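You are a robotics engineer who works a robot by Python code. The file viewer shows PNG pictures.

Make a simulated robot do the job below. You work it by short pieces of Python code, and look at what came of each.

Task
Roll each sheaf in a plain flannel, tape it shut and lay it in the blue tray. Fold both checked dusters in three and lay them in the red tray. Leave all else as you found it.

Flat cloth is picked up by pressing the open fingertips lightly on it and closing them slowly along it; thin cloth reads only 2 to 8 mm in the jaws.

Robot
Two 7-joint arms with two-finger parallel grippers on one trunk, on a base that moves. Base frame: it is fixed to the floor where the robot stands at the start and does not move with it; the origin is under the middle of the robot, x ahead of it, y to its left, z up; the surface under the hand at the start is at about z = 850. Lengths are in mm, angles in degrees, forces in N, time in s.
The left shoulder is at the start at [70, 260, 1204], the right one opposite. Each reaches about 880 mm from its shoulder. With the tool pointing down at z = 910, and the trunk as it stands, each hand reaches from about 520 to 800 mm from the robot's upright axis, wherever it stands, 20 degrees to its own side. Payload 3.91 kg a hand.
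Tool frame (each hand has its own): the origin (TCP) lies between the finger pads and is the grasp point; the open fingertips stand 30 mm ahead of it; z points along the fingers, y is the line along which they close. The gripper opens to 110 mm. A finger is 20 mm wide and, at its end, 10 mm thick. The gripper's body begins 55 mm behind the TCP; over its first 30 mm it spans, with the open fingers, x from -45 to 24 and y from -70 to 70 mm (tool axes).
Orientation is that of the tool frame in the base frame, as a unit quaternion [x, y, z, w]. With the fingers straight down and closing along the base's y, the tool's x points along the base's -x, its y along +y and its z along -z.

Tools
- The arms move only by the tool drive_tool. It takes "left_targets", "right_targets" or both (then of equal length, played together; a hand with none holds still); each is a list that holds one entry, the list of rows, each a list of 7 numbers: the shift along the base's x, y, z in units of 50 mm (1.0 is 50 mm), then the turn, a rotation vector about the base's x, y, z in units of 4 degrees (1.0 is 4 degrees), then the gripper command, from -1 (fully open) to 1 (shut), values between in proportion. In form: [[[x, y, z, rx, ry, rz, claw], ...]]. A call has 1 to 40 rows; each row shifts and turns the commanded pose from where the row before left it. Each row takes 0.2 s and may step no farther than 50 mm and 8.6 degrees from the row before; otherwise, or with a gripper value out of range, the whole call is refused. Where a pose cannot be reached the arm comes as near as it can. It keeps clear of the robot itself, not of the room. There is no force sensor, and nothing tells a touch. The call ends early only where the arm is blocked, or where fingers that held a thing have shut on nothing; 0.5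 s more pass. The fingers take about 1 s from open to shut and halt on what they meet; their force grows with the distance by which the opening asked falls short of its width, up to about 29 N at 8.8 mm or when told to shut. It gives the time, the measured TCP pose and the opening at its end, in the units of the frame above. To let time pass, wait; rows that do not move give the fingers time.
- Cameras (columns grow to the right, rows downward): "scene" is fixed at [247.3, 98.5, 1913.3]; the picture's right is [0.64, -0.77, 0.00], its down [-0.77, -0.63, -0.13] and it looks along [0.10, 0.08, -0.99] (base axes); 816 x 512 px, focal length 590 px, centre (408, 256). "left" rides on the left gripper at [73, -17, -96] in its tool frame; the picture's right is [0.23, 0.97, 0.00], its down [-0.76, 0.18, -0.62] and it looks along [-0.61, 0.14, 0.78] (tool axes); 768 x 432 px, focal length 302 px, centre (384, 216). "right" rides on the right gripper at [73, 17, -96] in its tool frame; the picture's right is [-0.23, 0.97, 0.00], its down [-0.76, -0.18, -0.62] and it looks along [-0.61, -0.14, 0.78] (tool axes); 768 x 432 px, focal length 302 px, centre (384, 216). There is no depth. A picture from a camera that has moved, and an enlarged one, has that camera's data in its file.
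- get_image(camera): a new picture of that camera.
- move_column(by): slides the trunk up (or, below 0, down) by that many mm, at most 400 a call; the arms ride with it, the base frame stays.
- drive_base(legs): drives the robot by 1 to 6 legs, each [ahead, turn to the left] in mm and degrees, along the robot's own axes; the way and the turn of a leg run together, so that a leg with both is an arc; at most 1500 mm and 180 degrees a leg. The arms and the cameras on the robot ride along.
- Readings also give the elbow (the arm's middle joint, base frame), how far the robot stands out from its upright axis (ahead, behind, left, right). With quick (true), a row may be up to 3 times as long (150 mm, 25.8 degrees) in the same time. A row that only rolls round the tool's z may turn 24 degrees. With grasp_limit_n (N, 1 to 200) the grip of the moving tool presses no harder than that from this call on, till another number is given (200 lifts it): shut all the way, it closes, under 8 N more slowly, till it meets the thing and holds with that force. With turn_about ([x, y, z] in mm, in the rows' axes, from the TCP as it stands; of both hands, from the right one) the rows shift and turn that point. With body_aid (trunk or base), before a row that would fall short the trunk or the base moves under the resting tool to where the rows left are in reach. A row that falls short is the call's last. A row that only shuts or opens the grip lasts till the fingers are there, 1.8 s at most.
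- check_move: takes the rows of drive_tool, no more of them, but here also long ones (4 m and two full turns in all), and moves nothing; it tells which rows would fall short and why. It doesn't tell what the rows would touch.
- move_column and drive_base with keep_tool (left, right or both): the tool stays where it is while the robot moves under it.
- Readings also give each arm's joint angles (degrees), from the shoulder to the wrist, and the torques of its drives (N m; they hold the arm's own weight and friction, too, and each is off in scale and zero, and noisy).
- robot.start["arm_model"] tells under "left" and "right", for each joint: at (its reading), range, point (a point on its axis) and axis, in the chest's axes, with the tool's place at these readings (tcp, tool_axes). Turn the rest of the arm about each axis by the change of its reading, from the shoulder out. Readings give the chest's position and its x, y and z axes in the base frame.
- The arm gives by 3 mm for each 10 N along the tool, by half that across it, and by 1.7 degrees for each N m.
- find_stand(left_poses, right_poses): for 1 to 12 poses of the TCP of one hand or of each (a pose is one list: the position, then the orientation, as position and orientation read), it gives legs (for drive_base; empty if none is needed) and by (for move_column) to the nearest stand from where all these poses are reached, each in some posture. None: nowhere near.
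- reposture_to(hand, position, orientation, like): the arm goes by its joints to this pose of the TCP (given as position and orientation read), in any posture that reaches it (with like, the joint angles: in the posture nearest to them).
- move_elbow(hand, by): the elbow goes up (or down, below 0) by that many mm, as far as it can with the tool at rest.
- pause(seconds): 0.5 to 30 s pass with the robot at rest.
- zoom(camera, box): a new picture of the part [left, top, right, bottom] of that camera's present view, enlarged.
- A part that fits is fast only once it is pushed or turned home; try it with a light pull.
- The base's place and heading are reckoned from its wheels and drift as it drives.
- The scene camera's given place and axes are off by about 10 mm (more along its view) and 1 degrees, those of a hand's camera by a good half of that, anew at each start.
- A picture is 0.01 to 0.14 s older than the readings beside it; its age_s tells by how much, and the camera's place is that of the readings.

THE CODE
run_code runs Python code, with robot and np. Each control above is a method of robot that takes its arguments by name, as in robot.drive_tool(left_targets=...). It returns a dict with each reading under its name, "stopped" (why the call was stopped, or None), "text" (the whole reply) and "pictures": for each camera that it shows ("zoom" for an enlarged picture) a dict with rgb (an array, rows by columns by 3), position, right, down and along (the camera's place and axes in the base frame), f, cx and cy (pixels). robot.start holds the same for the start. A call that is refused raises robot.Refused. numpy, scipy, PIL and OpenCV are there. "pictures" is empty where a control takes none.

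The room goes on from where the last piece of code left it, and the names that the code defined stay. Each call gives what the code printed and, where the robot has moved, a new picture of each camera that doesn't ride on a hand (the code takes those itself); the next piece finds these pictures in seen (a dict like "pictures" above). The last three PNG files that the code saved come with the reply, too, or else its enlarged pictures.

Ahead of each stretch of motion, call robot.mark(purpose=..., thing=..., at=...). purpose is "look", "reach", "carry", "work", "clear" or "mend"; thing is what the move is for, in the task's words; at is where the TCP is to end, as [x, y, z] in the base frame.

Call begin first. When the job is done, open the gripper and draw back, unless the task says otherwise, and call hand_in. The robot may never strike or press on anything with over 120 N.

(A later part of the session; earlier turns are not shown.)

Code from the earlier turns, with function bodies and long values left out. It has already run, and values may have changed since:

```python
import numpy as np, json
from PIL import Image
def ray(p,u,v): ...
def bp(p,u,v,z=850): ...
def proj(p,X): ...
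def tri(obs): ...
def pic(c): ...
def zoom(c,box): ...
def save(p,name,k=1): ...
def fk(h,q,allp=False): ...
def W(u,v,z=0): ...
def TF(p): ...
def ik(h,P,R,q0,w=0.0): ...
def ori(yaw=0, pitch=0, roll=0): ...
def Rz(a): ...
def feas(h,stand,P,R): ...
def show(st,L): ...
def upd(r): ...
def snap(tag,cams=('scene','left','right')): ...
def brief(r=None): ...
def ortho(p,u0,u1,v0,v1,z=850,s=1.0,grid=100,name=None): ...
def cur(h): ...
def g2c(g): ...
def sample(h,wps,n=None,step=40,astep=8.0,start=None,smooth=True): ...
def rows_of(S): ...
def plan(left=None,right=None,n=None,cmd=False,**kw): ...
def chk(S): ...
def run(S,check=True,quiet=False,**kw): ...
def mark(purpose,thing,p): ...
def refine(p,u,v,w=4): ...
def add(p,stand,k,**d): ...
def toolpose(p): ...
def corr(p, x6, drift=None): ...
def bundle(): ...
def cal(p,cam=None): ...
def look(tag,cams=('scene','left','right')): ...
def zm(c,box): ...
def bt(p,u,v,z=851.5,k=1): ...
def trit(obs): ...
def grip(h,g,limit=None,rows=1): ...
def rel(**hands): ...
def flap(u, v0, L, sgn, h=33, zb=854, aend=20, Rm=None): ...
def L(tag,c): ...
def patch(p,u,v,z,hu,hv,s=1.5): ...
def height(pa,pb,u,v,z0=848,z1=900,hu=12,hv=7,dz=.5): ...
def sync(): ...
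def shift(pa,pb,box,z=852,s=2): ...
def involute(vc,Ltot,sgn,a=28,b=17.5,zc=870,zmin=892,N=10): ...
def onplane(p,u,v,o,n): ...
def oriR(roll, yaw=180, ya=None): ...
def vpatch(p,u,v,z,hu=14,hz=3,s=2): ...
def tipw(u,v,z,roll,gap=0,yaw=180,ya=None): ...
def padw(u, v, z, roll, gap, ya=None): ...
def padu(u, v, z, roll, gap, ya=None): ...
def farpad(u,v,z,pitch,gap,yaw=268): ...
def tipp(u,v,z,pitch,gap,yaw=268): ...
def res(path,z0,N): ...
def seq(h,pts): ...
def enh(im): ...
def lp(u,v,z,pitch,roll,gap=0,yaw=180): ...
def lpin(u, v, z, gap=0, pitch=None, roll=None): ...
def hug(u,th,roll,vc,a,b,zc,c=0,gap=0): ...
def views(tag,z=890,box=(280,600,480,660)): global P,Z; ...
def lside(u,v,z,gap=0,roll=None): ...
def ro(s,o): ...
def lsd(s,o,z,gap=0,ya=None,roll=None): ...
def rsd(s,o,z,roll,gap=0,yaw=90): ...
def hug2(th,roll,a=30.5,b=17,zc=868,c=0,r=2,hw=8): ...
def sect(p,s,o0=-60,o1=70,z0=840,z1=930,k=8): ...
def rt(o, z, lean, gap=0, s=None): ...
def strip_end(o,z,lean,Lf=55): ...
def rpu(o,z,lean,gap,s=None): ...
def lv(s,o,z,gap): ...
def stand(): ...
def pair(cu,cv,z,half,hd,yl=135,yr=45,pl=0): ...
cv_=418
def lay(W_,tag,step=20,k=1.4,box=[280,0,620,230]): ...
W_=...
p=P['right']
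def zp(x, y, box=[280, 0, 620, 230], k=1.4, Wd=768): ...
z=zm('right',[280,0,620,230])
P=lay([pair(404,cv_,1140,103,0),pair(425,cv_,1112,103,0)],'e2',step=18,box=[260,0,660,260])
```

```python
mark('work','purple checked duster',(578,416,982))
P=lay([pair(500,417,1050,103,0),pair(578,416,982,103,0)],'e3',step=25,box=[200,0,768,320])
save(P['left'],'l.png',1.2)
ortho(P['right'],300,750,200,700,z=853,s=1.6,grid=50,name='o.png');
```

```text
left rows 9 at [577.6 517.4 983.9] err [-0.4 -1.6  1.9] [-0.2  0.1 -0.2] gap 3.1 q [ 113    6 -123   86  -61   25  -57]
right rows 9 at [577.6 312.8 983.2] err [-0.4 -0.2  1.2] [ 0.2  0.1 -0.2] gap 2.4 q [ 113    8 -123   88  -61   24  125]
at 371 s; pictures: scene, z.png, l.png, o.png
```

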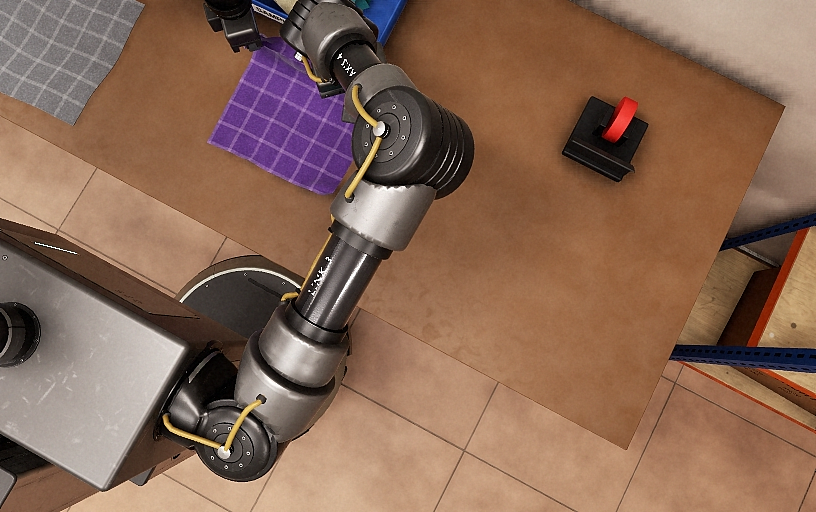

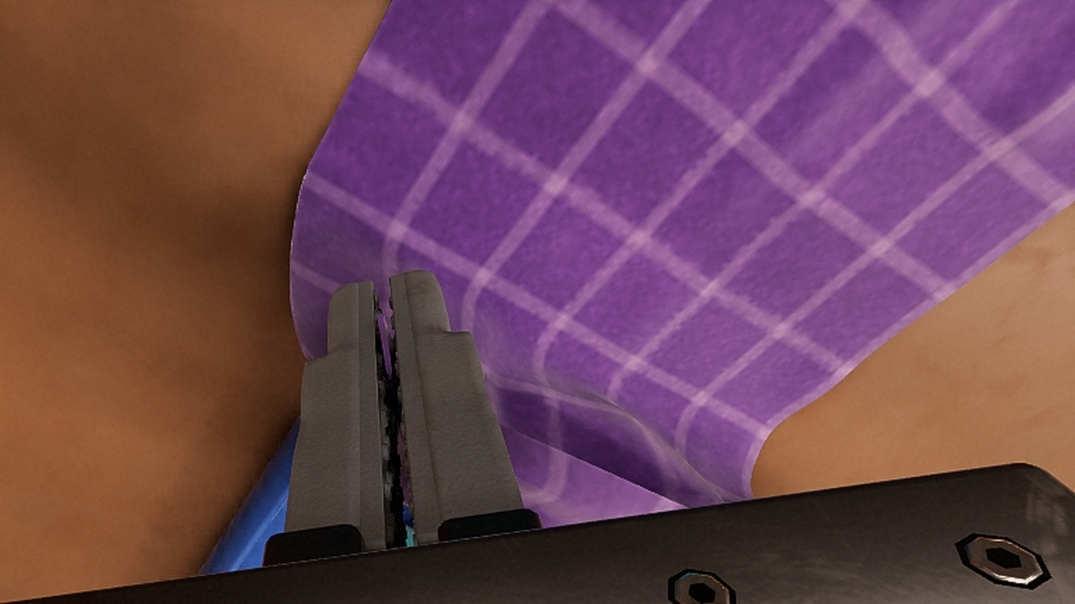

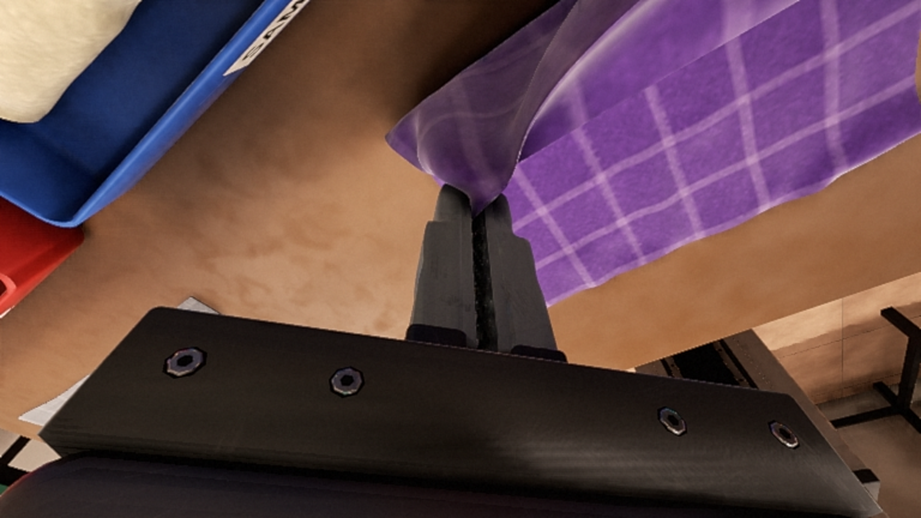

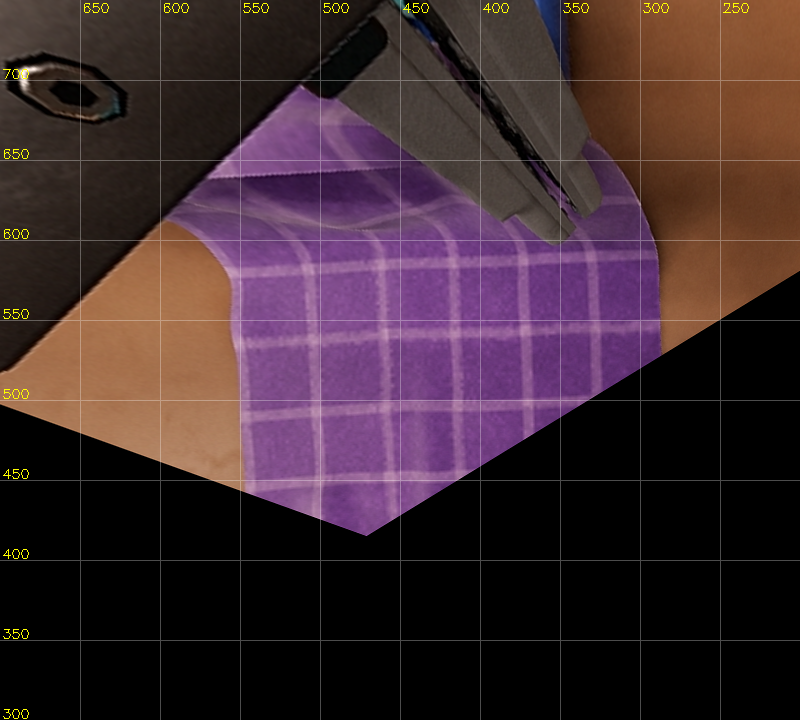

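```python
z=zm('left',[280,0,620,200]);save(z,'z.png',1.5)
z2=zm('right',[380,130,680,330]);save(z2,'z2.png',1.4)
s=L('e3','left');sc=look('e3s',('scene',))['scene']
ortho(sc,300,750,200,700,z=853,s=1.6,grid=50,name='o.png');
```

```text
at 371 s; pictures: z.png, z2.png, o.png
```

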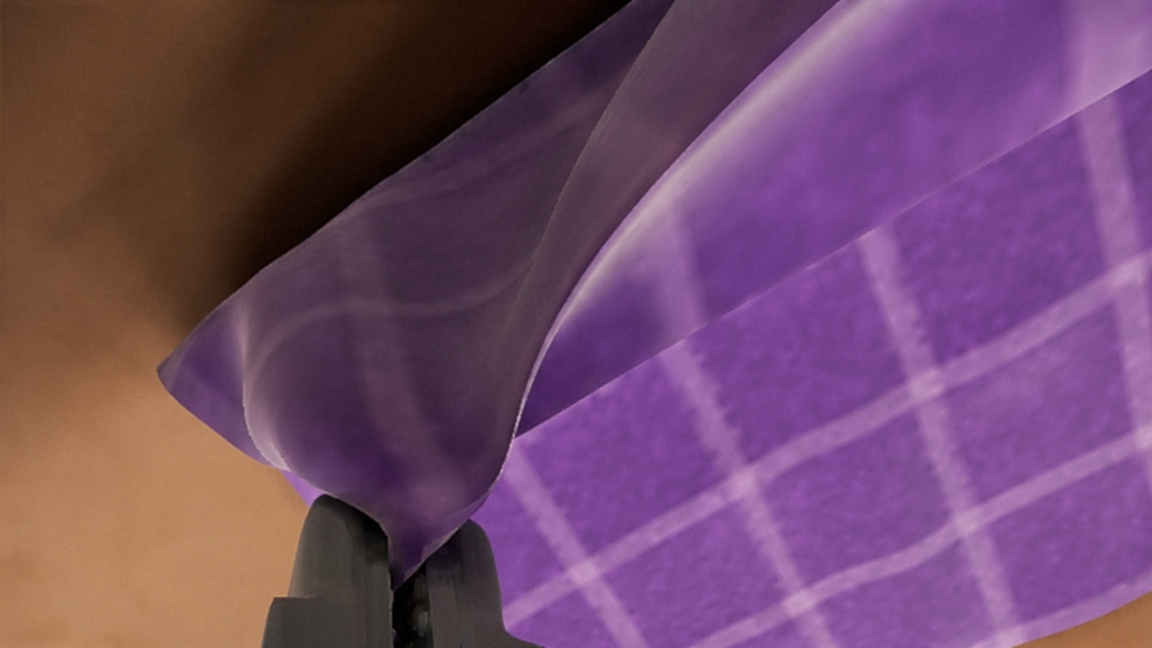

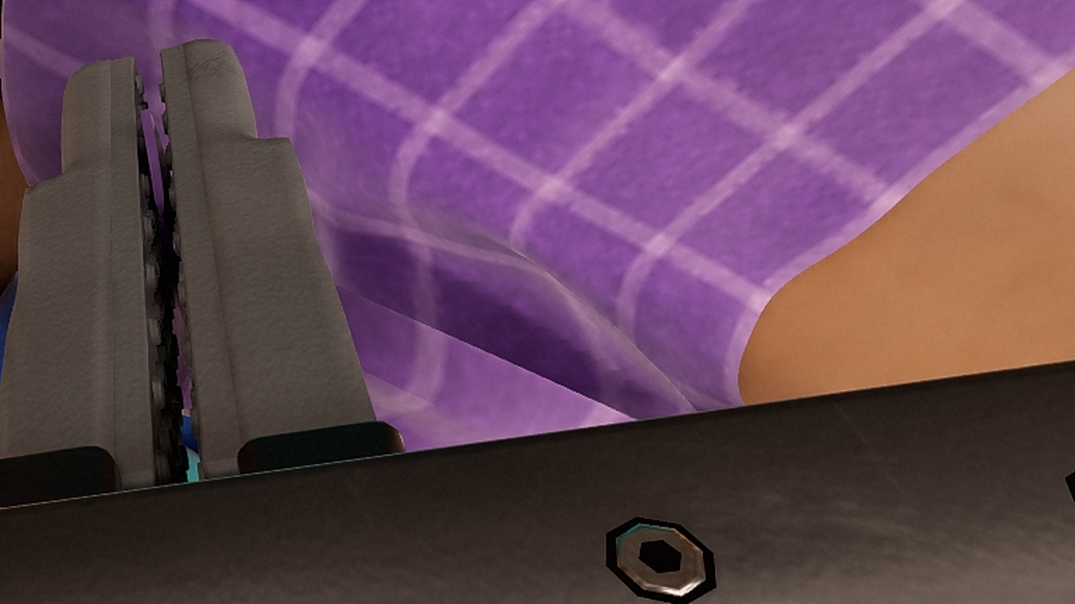

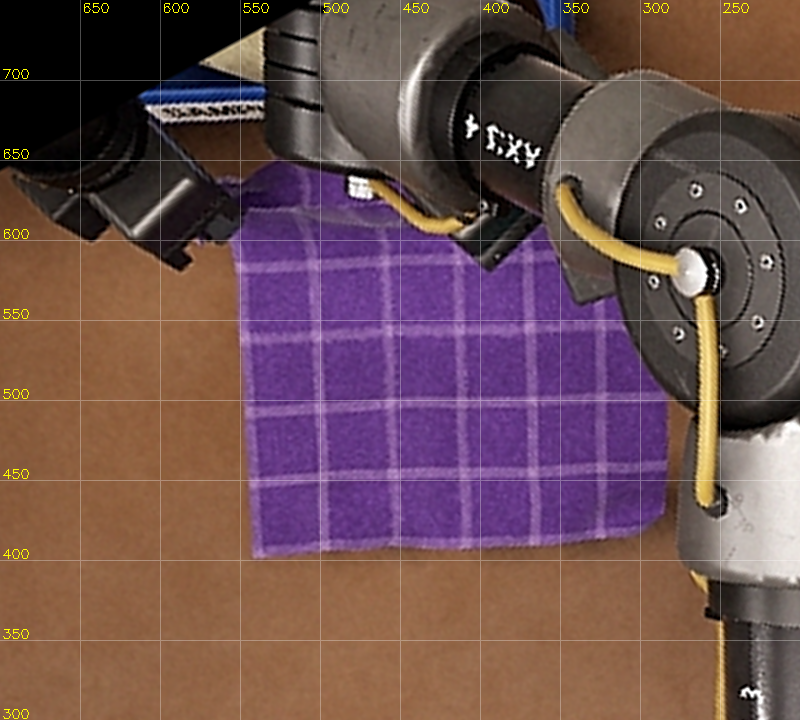

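```python
mark('work','purple checked duster',(527,418,893))
P=lay([pair(570,417,940,103,1.5),pair(548,417,908,103,2.5),pair(527,418,893,103,2.5)],'e4',step=18,box=[200,0,768,320])
save(P['left'],'l.png',1.2)
sc=look('e4s',('scene',))['scene']
ortho(sc,300,750,200,700,z=855,s=1.6,grid=50,name='o.png');
```

```text
left rows 7 at [522.1 519.3 894.8] err [-0.4 -1.6  1.8] [-0.2  0.2 -0.2] gap 3.1 q [ 104    9 -122   98  -58   10  -46]
right rows 7 at [531.2 315.1 894.8] err [-0.3  0.   1.8] [ 0.  -0.1 -0.3] gap 2.4 q [ 104    9 -124   97  -57   10  130]
at 373 s; pictures: scene, z.png, l.png, o.png
```

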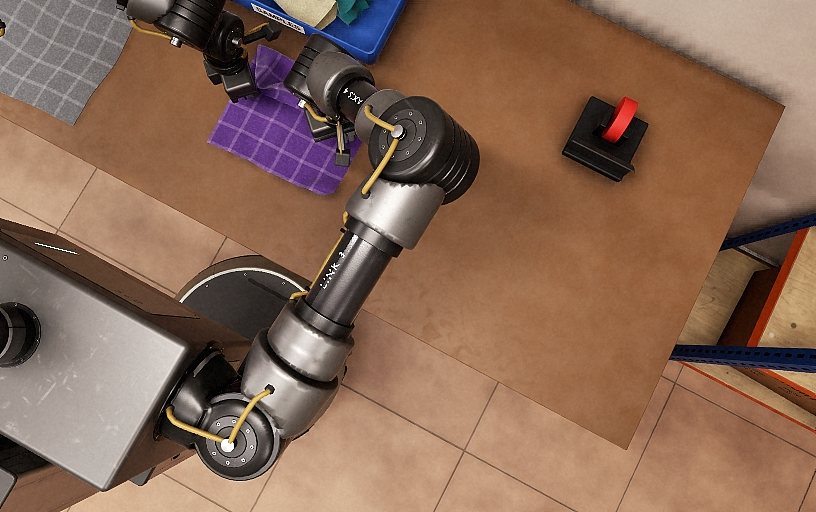

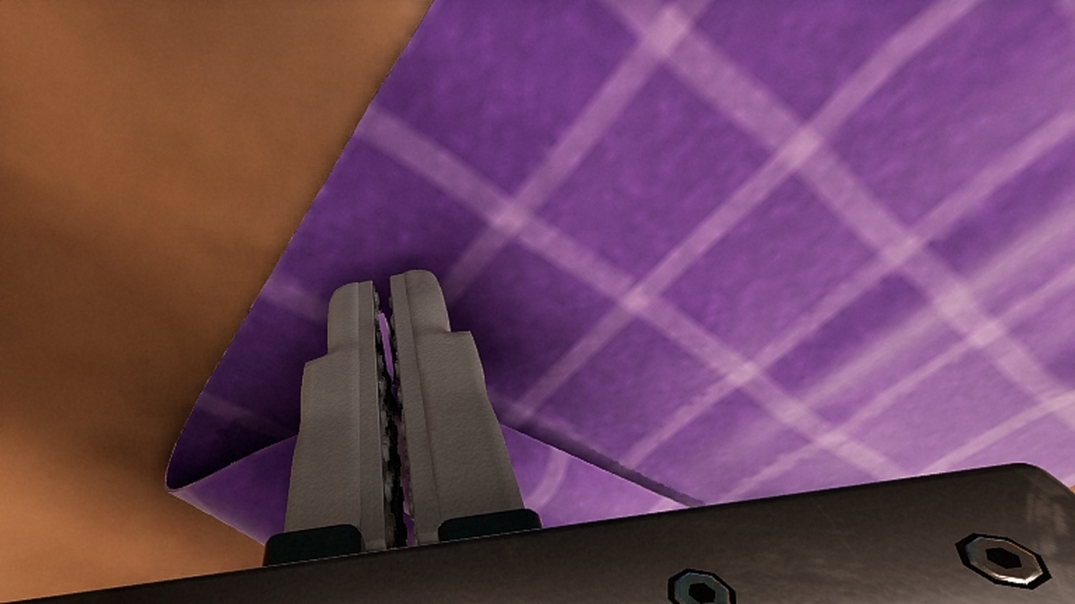

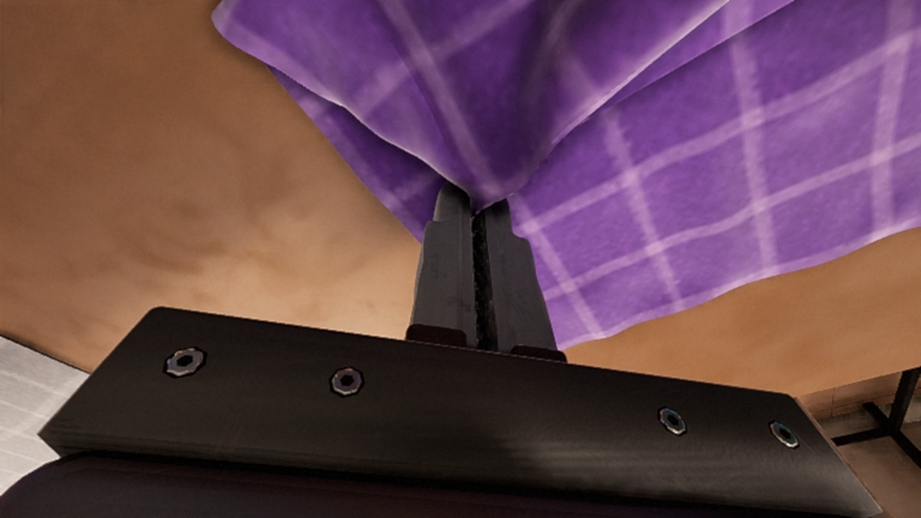

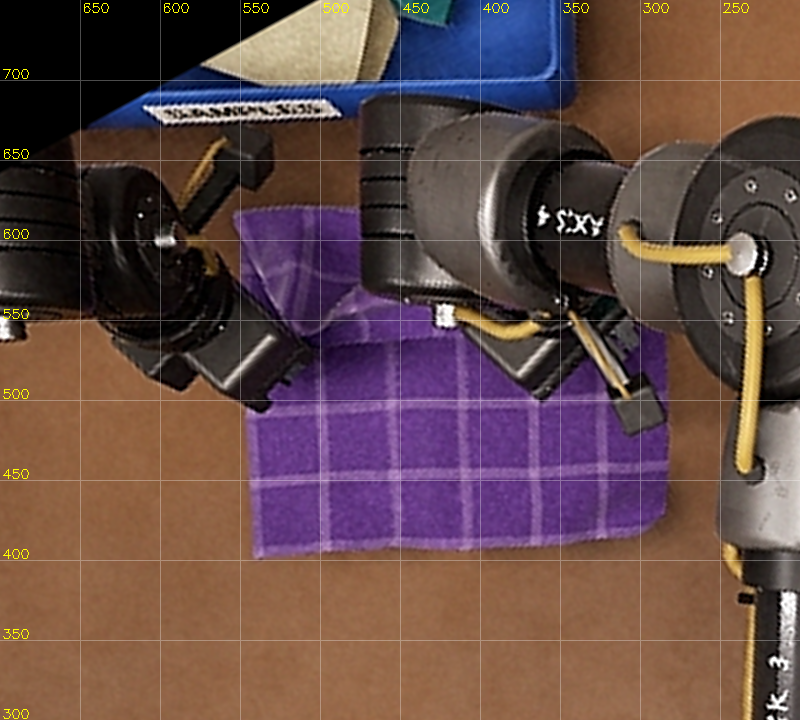

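```python
mark('clear','purple checked duster',(480,418,960))
rel(left=[(-2,1,-5,0),(-2,1,-3,12),(-1,2,0,24),(-1,1,0,34),(0,1,2,38),(0,0,14,38)],right=[(-2,-1,-5,0),(-2,-1,-4,12),(-1,-2,0,24),(-1,-1,0,34),(0,-1,2,38),(0,0,15,38)])
S=plan(left=[((495,515,950),ori(175),38)],right=[((505,320,950),ori(70),38)],cmd=True)
run(S)
P=look('e5')
ortho(P['scene'],300,750,200,700,z=855,s=1.6,grid=50,name='o.png');save(P['left'],'l.png',1.2);save(P['right'],'r.png',1.2)
```

```text
left [516.7 526.4 902. ] gap 38.4 tq [16.34, -0.89, 7.31, -2.08, -0.07, -0.08, -0.12]
right [525.5 308.3 901.9] gap 37.7 tq [22.28, 1.01, 6.49, -2.14, -0.01, 0.04, -0.07]
left rows 5 at [494.6 514.5 950.1] err [-0.4 -0.5  0.1] [-0.2 -0.1 -0.1] gap 38.4 q [ 108   12 -114  106  -66   11   -3]
right rows 5 at [504.4 319.  950.6] err [-0.6 -1.   0.6] [ 0.  -0.3 -0. ] gap 37.7 q [ 112   10 -122  106  -57   14  114]
at 377 s; pictures: scene, o.png, l.png, r.png
```

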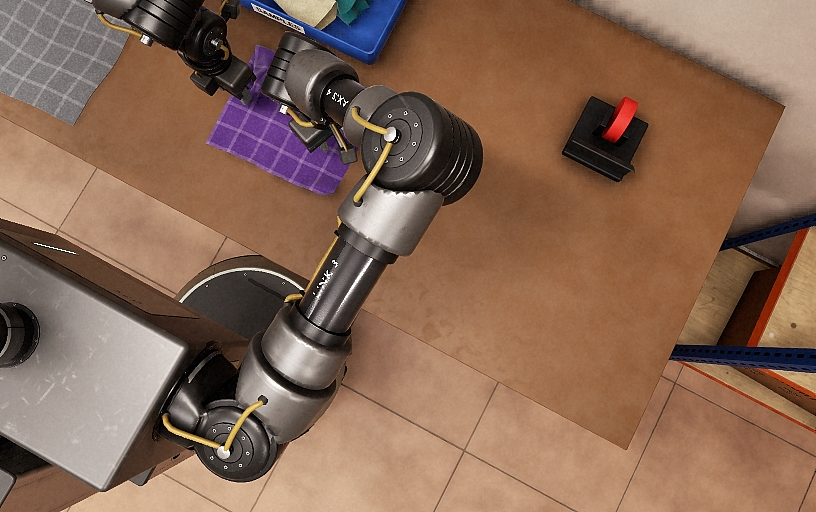

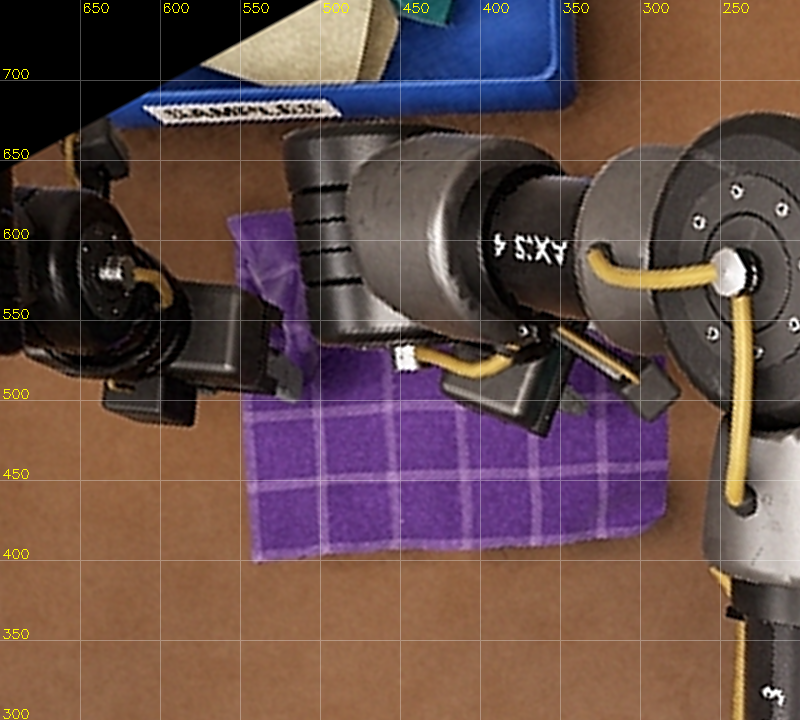

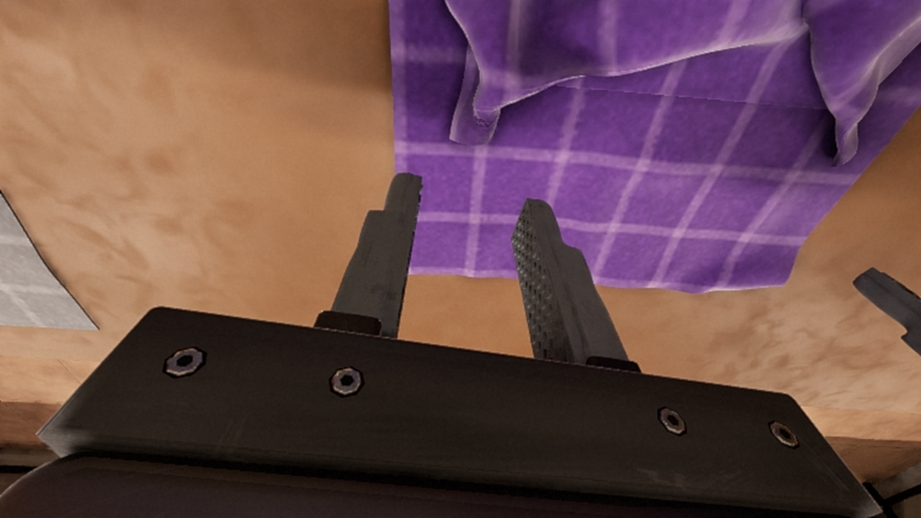

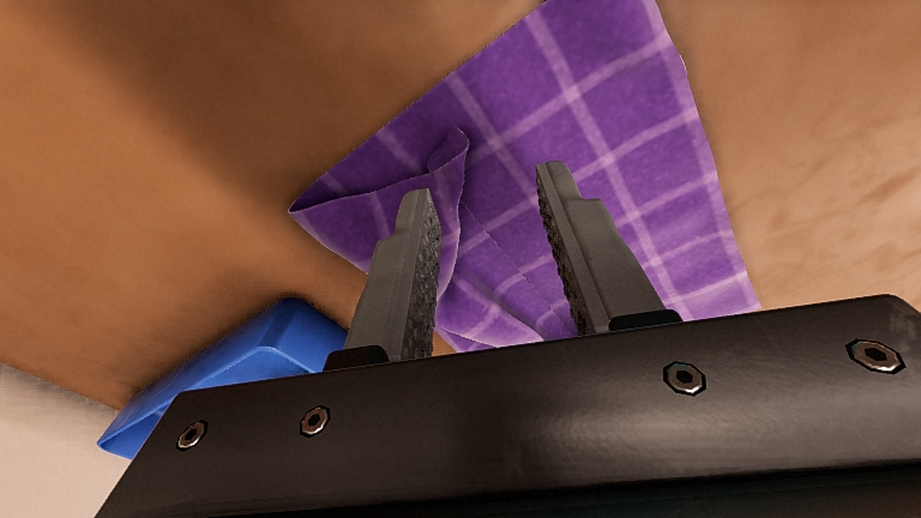

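```python
z=zm('left',[300,0,768,263]);save(z,'z.png',1.5)
z2=zm('right',[220,60,620,285]);save(z2,'z2.png',1.4)
ortho(P['left'],380,680,250,600,z=856,s=2.6,grid=50,name='o.png');
```

```text
at 377 s; pictures: z.png, z2.png, o.png
```

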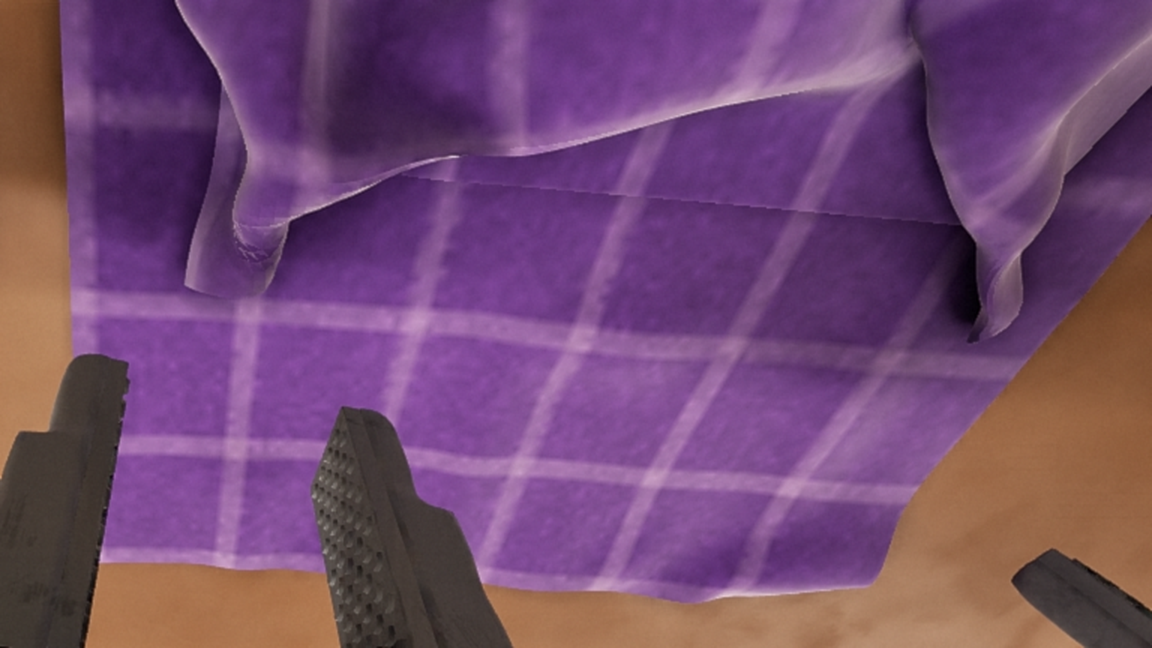

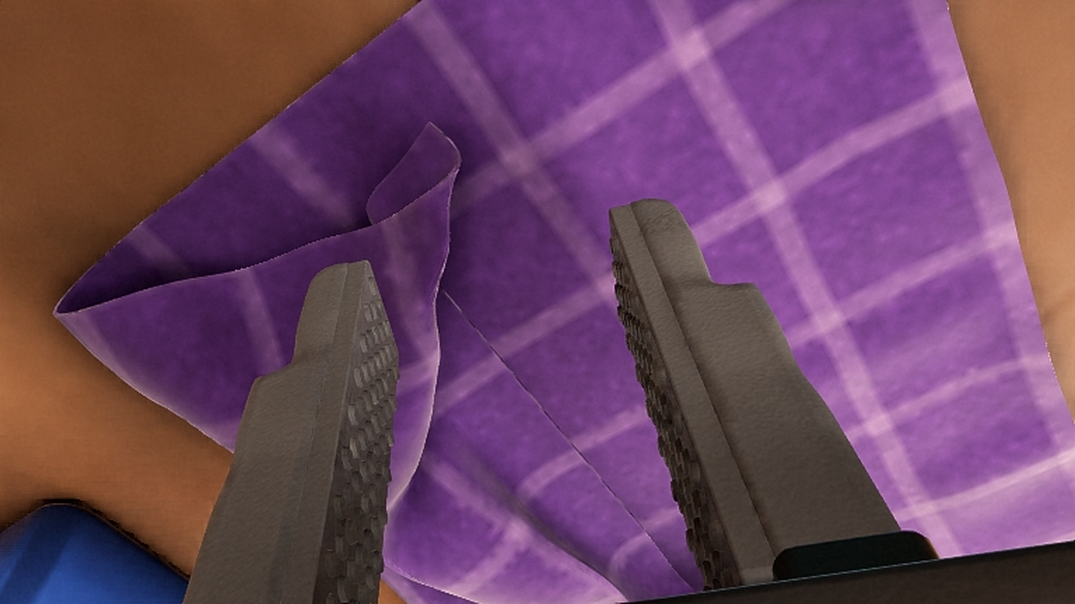

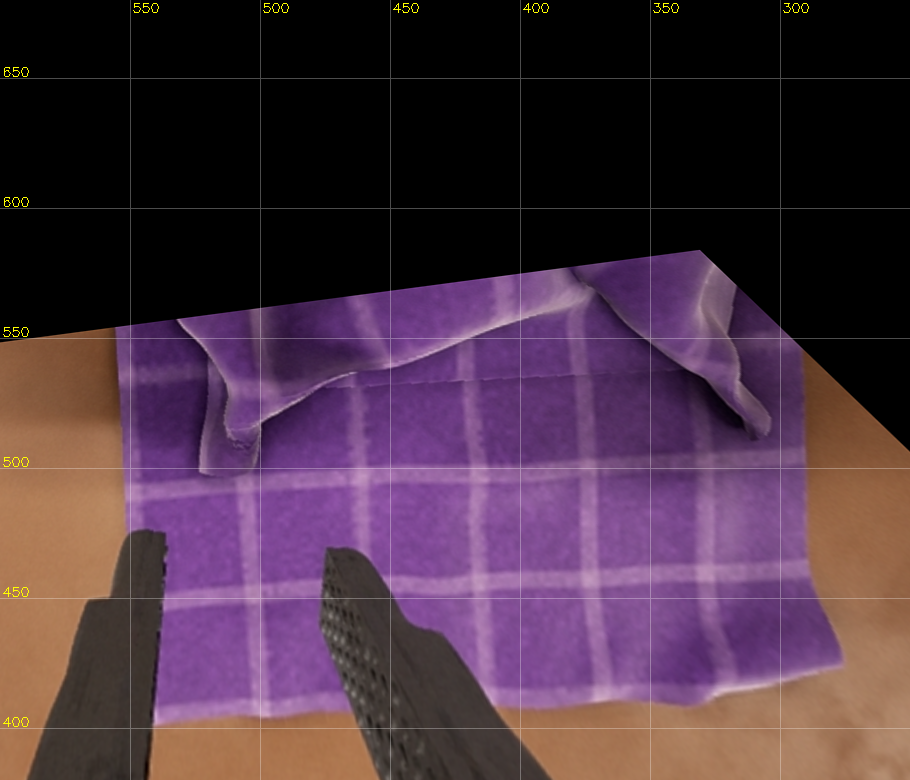

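```python
ortho(z2,470,640,260,400,z=855,s=6,grid=20,name='o2.png');ortho(z,470,640,440,580,z=855,s=6,grid=20,name='o1.png');ortho(z,470,640,260,400,z=855,s=6,grid=20,name='o3.png')
print(trit([(z,975/1.5,341/1.5),(z2,430/1.4,122/1.4)]))
print(trit([(z,913/1.5,42/1.5),(z2,395/1.4,510/1.4)]))
print(TF(z['position']),TF(z2['position']))
```

```text
(array([511.7, 307.6, 855.1]), [array([ 3.2, -2.3]), array([ 3.5, -1. ])])
(array([574.4, 389.3, 876.7]), [array([ 18.4, -15.3]), array([10.3, -3.8])])
[ 567.79  527.87 1044.2 ] [ 473.47  255.49 1042.21]
at 377 s; pictures: o2.png, o1.png, o3.png
```

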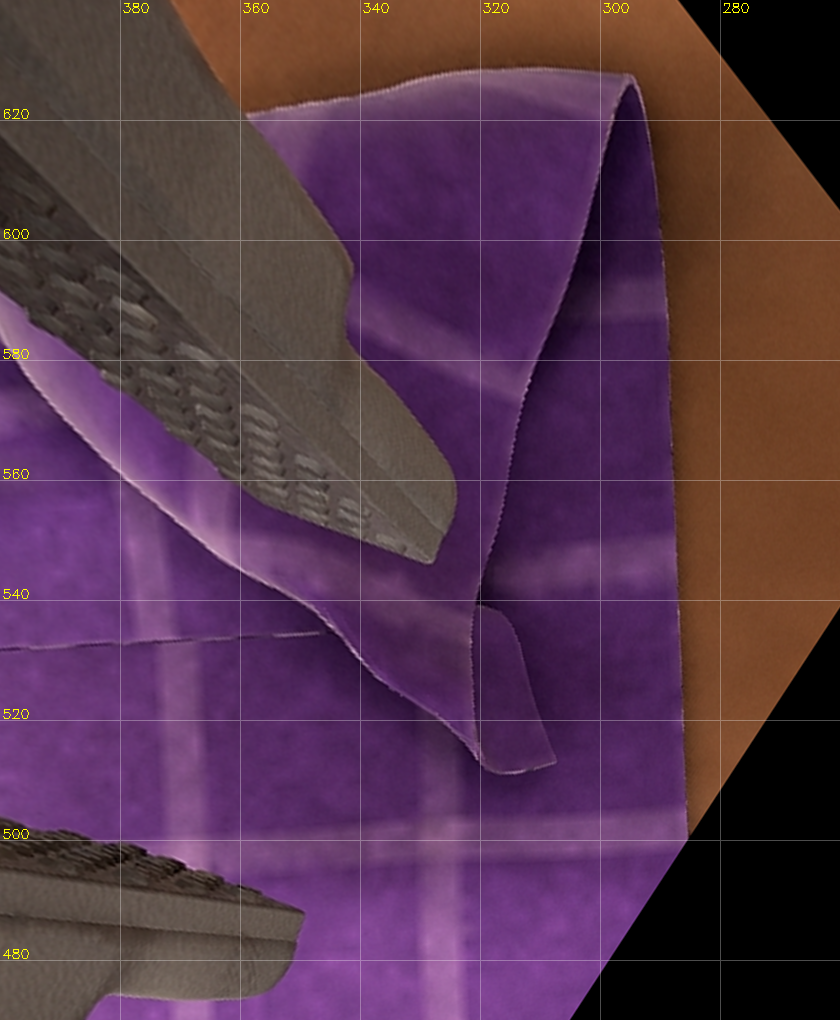

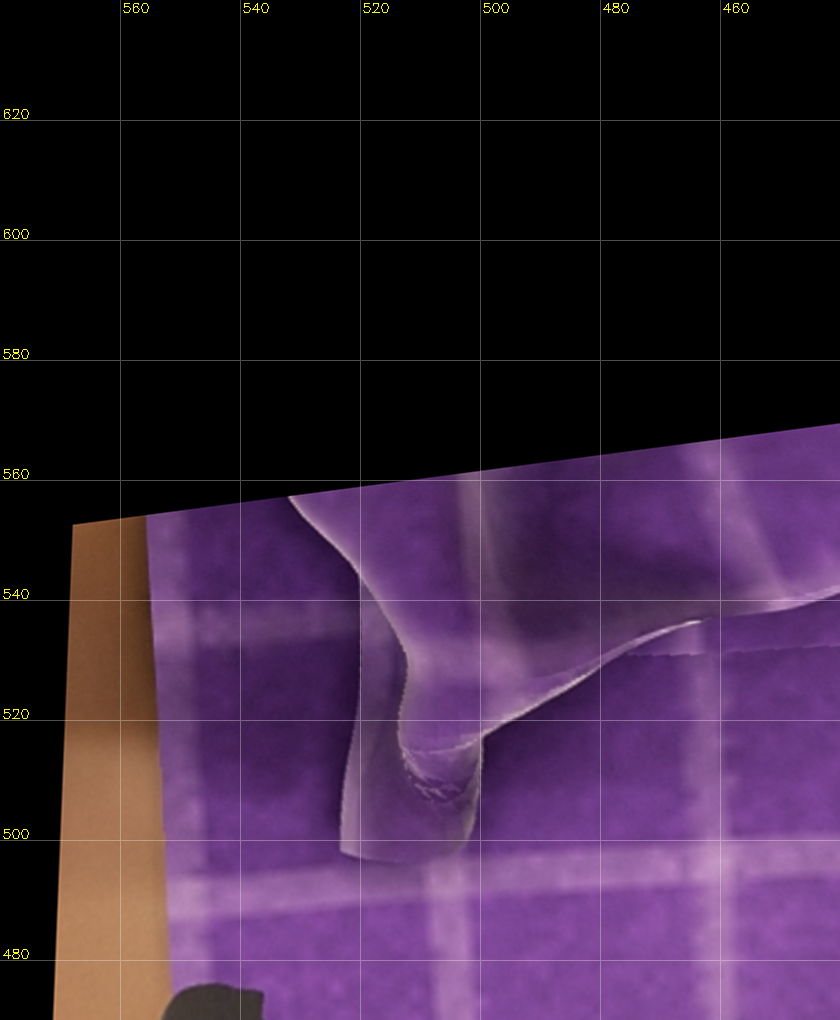

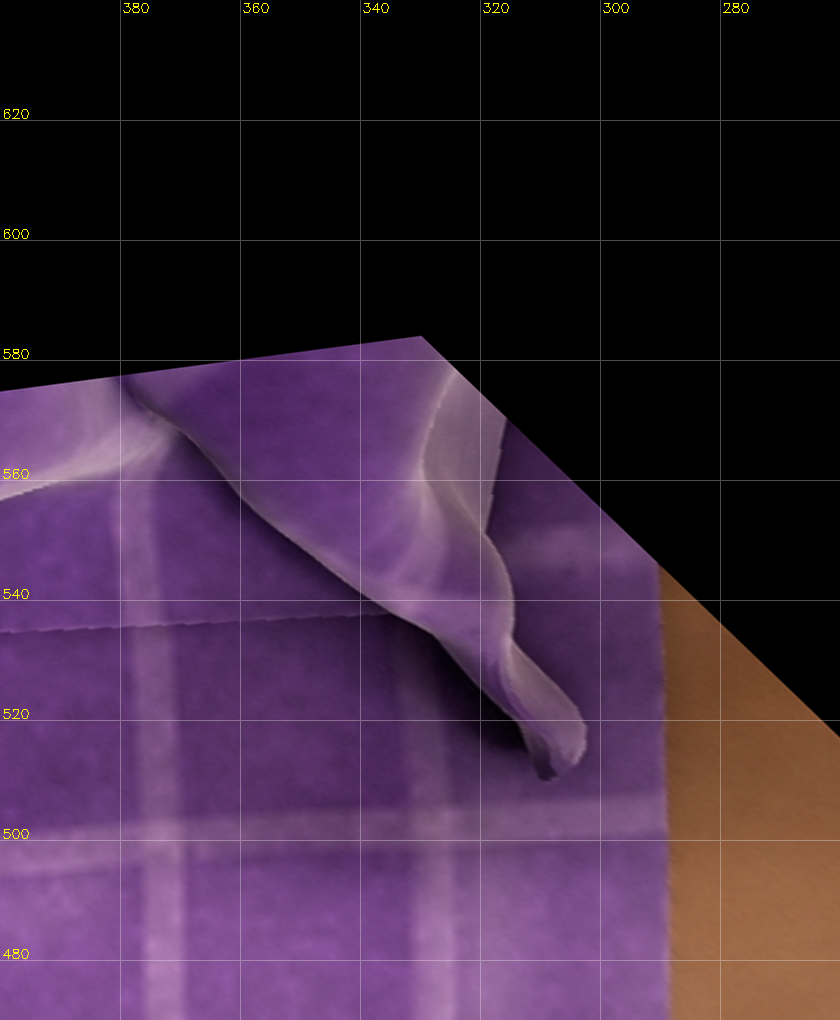

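```python
mark('reach','purple checked duster',(480,523,908))
S=plan(left=[((484,523,940),ori(235),38),((480,524,908),ori(272),38)],right=[((497,310,940),ori(84),38),((493,306,908),ori(92),38)],cmd=True,astep=8.4)
run(S)
P=look('e6',('left','right'))
save(P['left'],'l.png',1.3);save(P['right'],'r.png',1.3)
```

```text
left rows 12 at [480.1 523.2 908. ] err [ 0.1 -0.8  0. ] [-0.2  0.  -0.1] gap 38.4 q [ 100   14 -112  108  -68    4   94]
right rows 12 at [492.6 304.7 907.9] err [-0.4 -1.3 -0.1] [ 0.2 -0.  -0. ] gap 37.7 q [ 109   10 -127  108  -52    8   93]
at 380 s; pictures: scene, l.png, r.png
```

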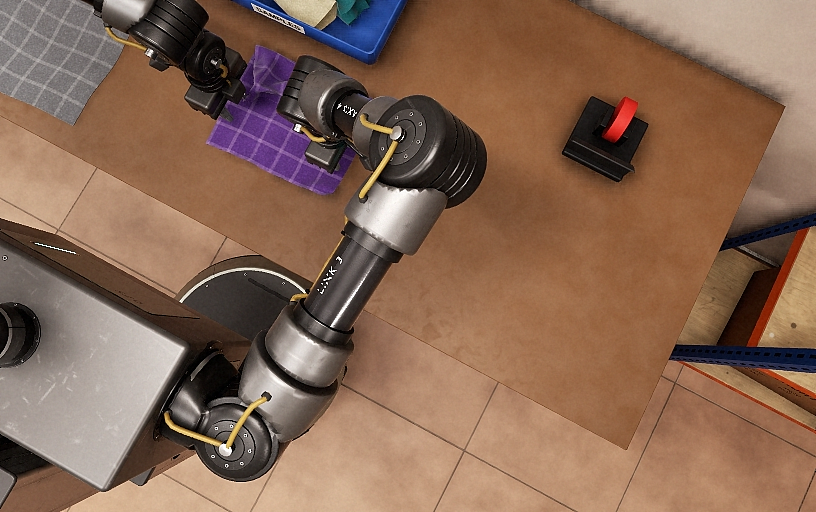

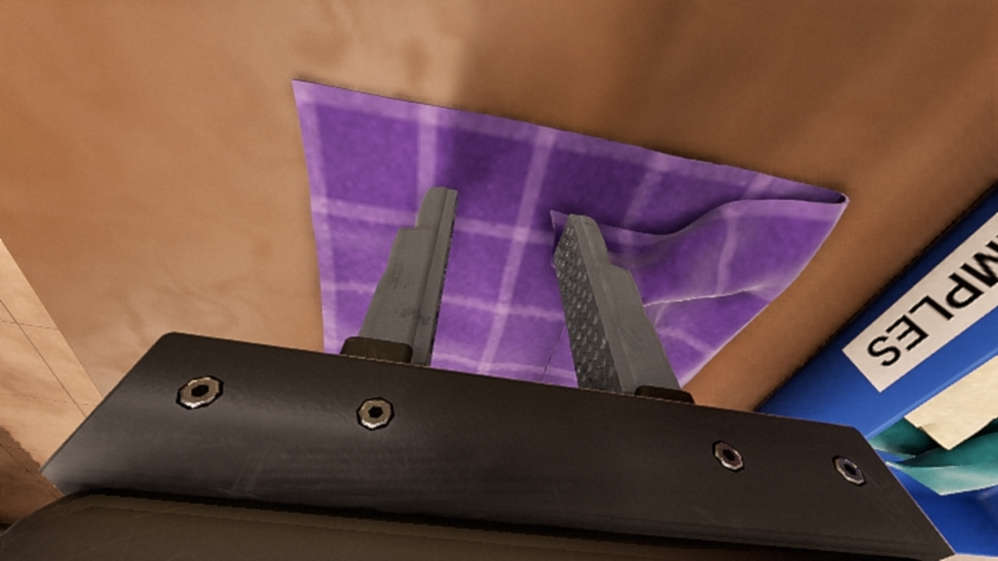

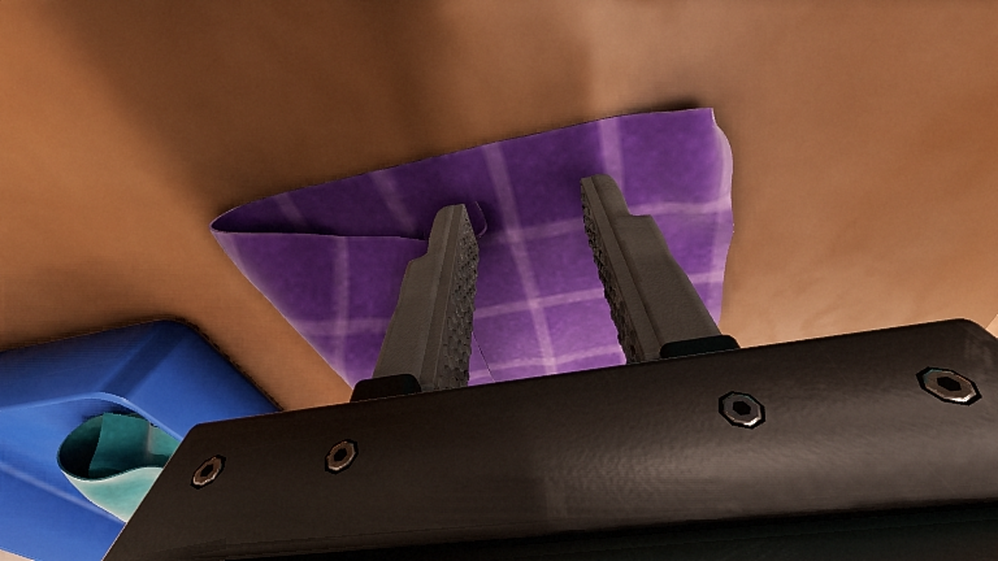

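```python
print(bt(P['left'],551,210,z=855,k=1.3),bt(P['right'],477,201,z=855,k=1.3))
mark('work','purple checked duster',(474,548,884))
rel(left=[(0,1,-14,38),(0,0,-7,38),(0,0,-3.5,38),(0,0,-.5,38),(-1,6,0,38),(-1,7,0,38),(-2,7,0,38),(-1,5,0,38)],
    right=[(0,1,-14,38),(0,0,-7,38),(0,0,-4.5,38),(0,0,-.7,38),(-3,-4,0,38),(-3,-5,0,38),(-3,-5,0,38),(-3,-4,0,38)])
P=look('e7',('left','right'))
save(P['left'],'l.png',1.3);save(P['right'],'r.png',1.3)
```

```text
[499.8 521.9 855. ] [512.7 306.6 855. ]
left [475.3 549.4 883.7] gap 38.4 tq [15.9, -0.73, 7.39, -0.48, -0.18, 0.07, -0.1]
right [481.3 287.8 882.2] gap 37.9 tq [21.48, 1.37, 6.0, -0.98, -0.17, 0.14, -0.04]
at 382 s; pictures: scene, l.png, r.png
```

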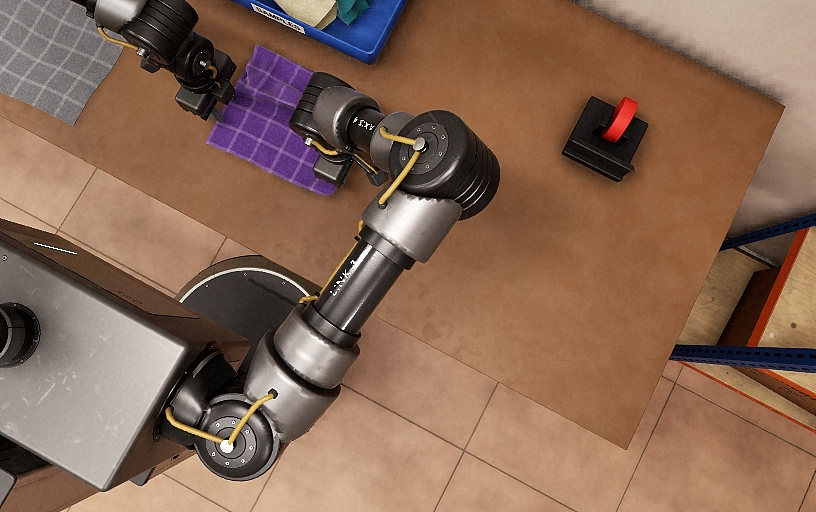

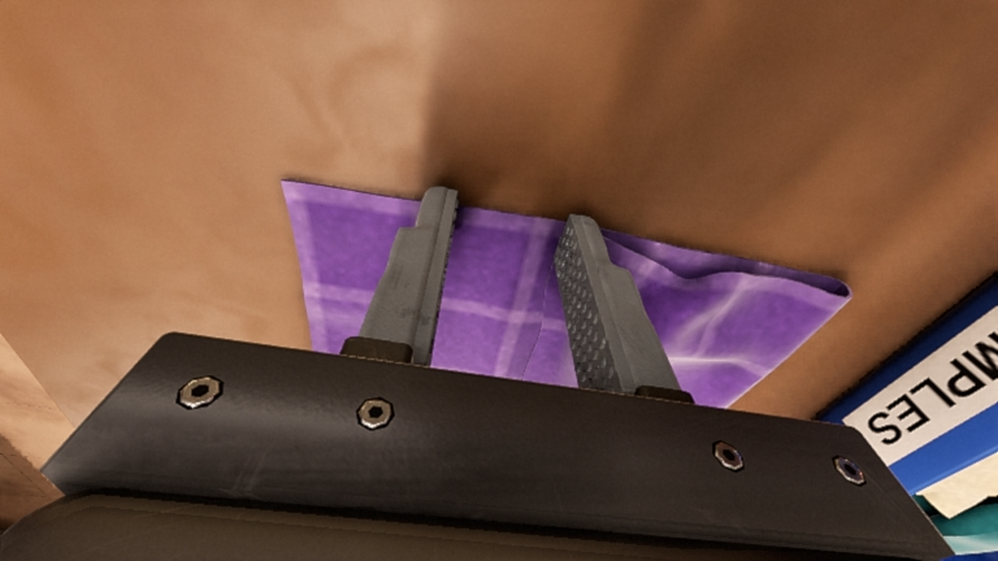

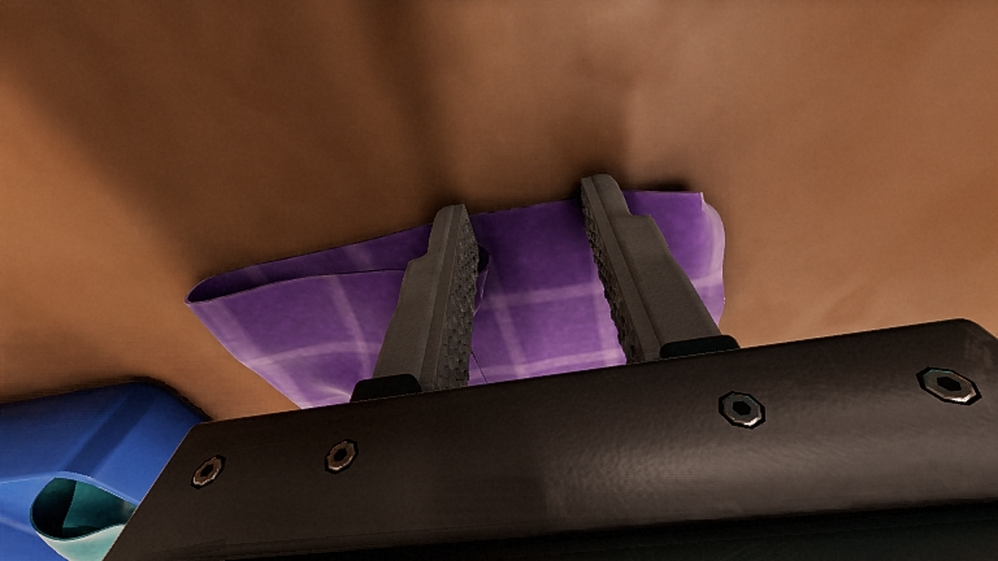

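```python
mark('reach','purple checked duster',(430,500,915))
S=plan(left=[((474,549,905),None,38),((445,515,925),None,38),((428,500,920),ori(272),38)],right=[((481,288,905),None,38),((452,320,925),None,38),((434,334,920),ori(92),38)],cmd=True,step=25)
run(S)
P=look('e8')
save(P['left'],'l.png',1.3);save(P['right'],'r.png',1.3)
a=ortho(P['left'],380,660,410,600,z=854,s=3,grid=20);b=ortho(P['right'],380,660,240,430,z=854,s=3,grid=20)
Image.fromarray(np.hstack([a,b])).save('o.png')
```

```text
left rows 4 at [428.1 499.1 920.3] err [ 0.1 -0.9  0.3] [-0.1 -0.1 -0. ] gap 38.4 q [ 101   10 -109  118  -70    2  107]
right rows 4 at [434.  332.5 920.1] err [ 0.  -1.5  0.1] [ 0.1 -0.1 -0.1] gap 37.7 q [ 109    8 -120  118  -57    4  105]
at 383 s; pictures: scene, l.png, r.png, o.png
```

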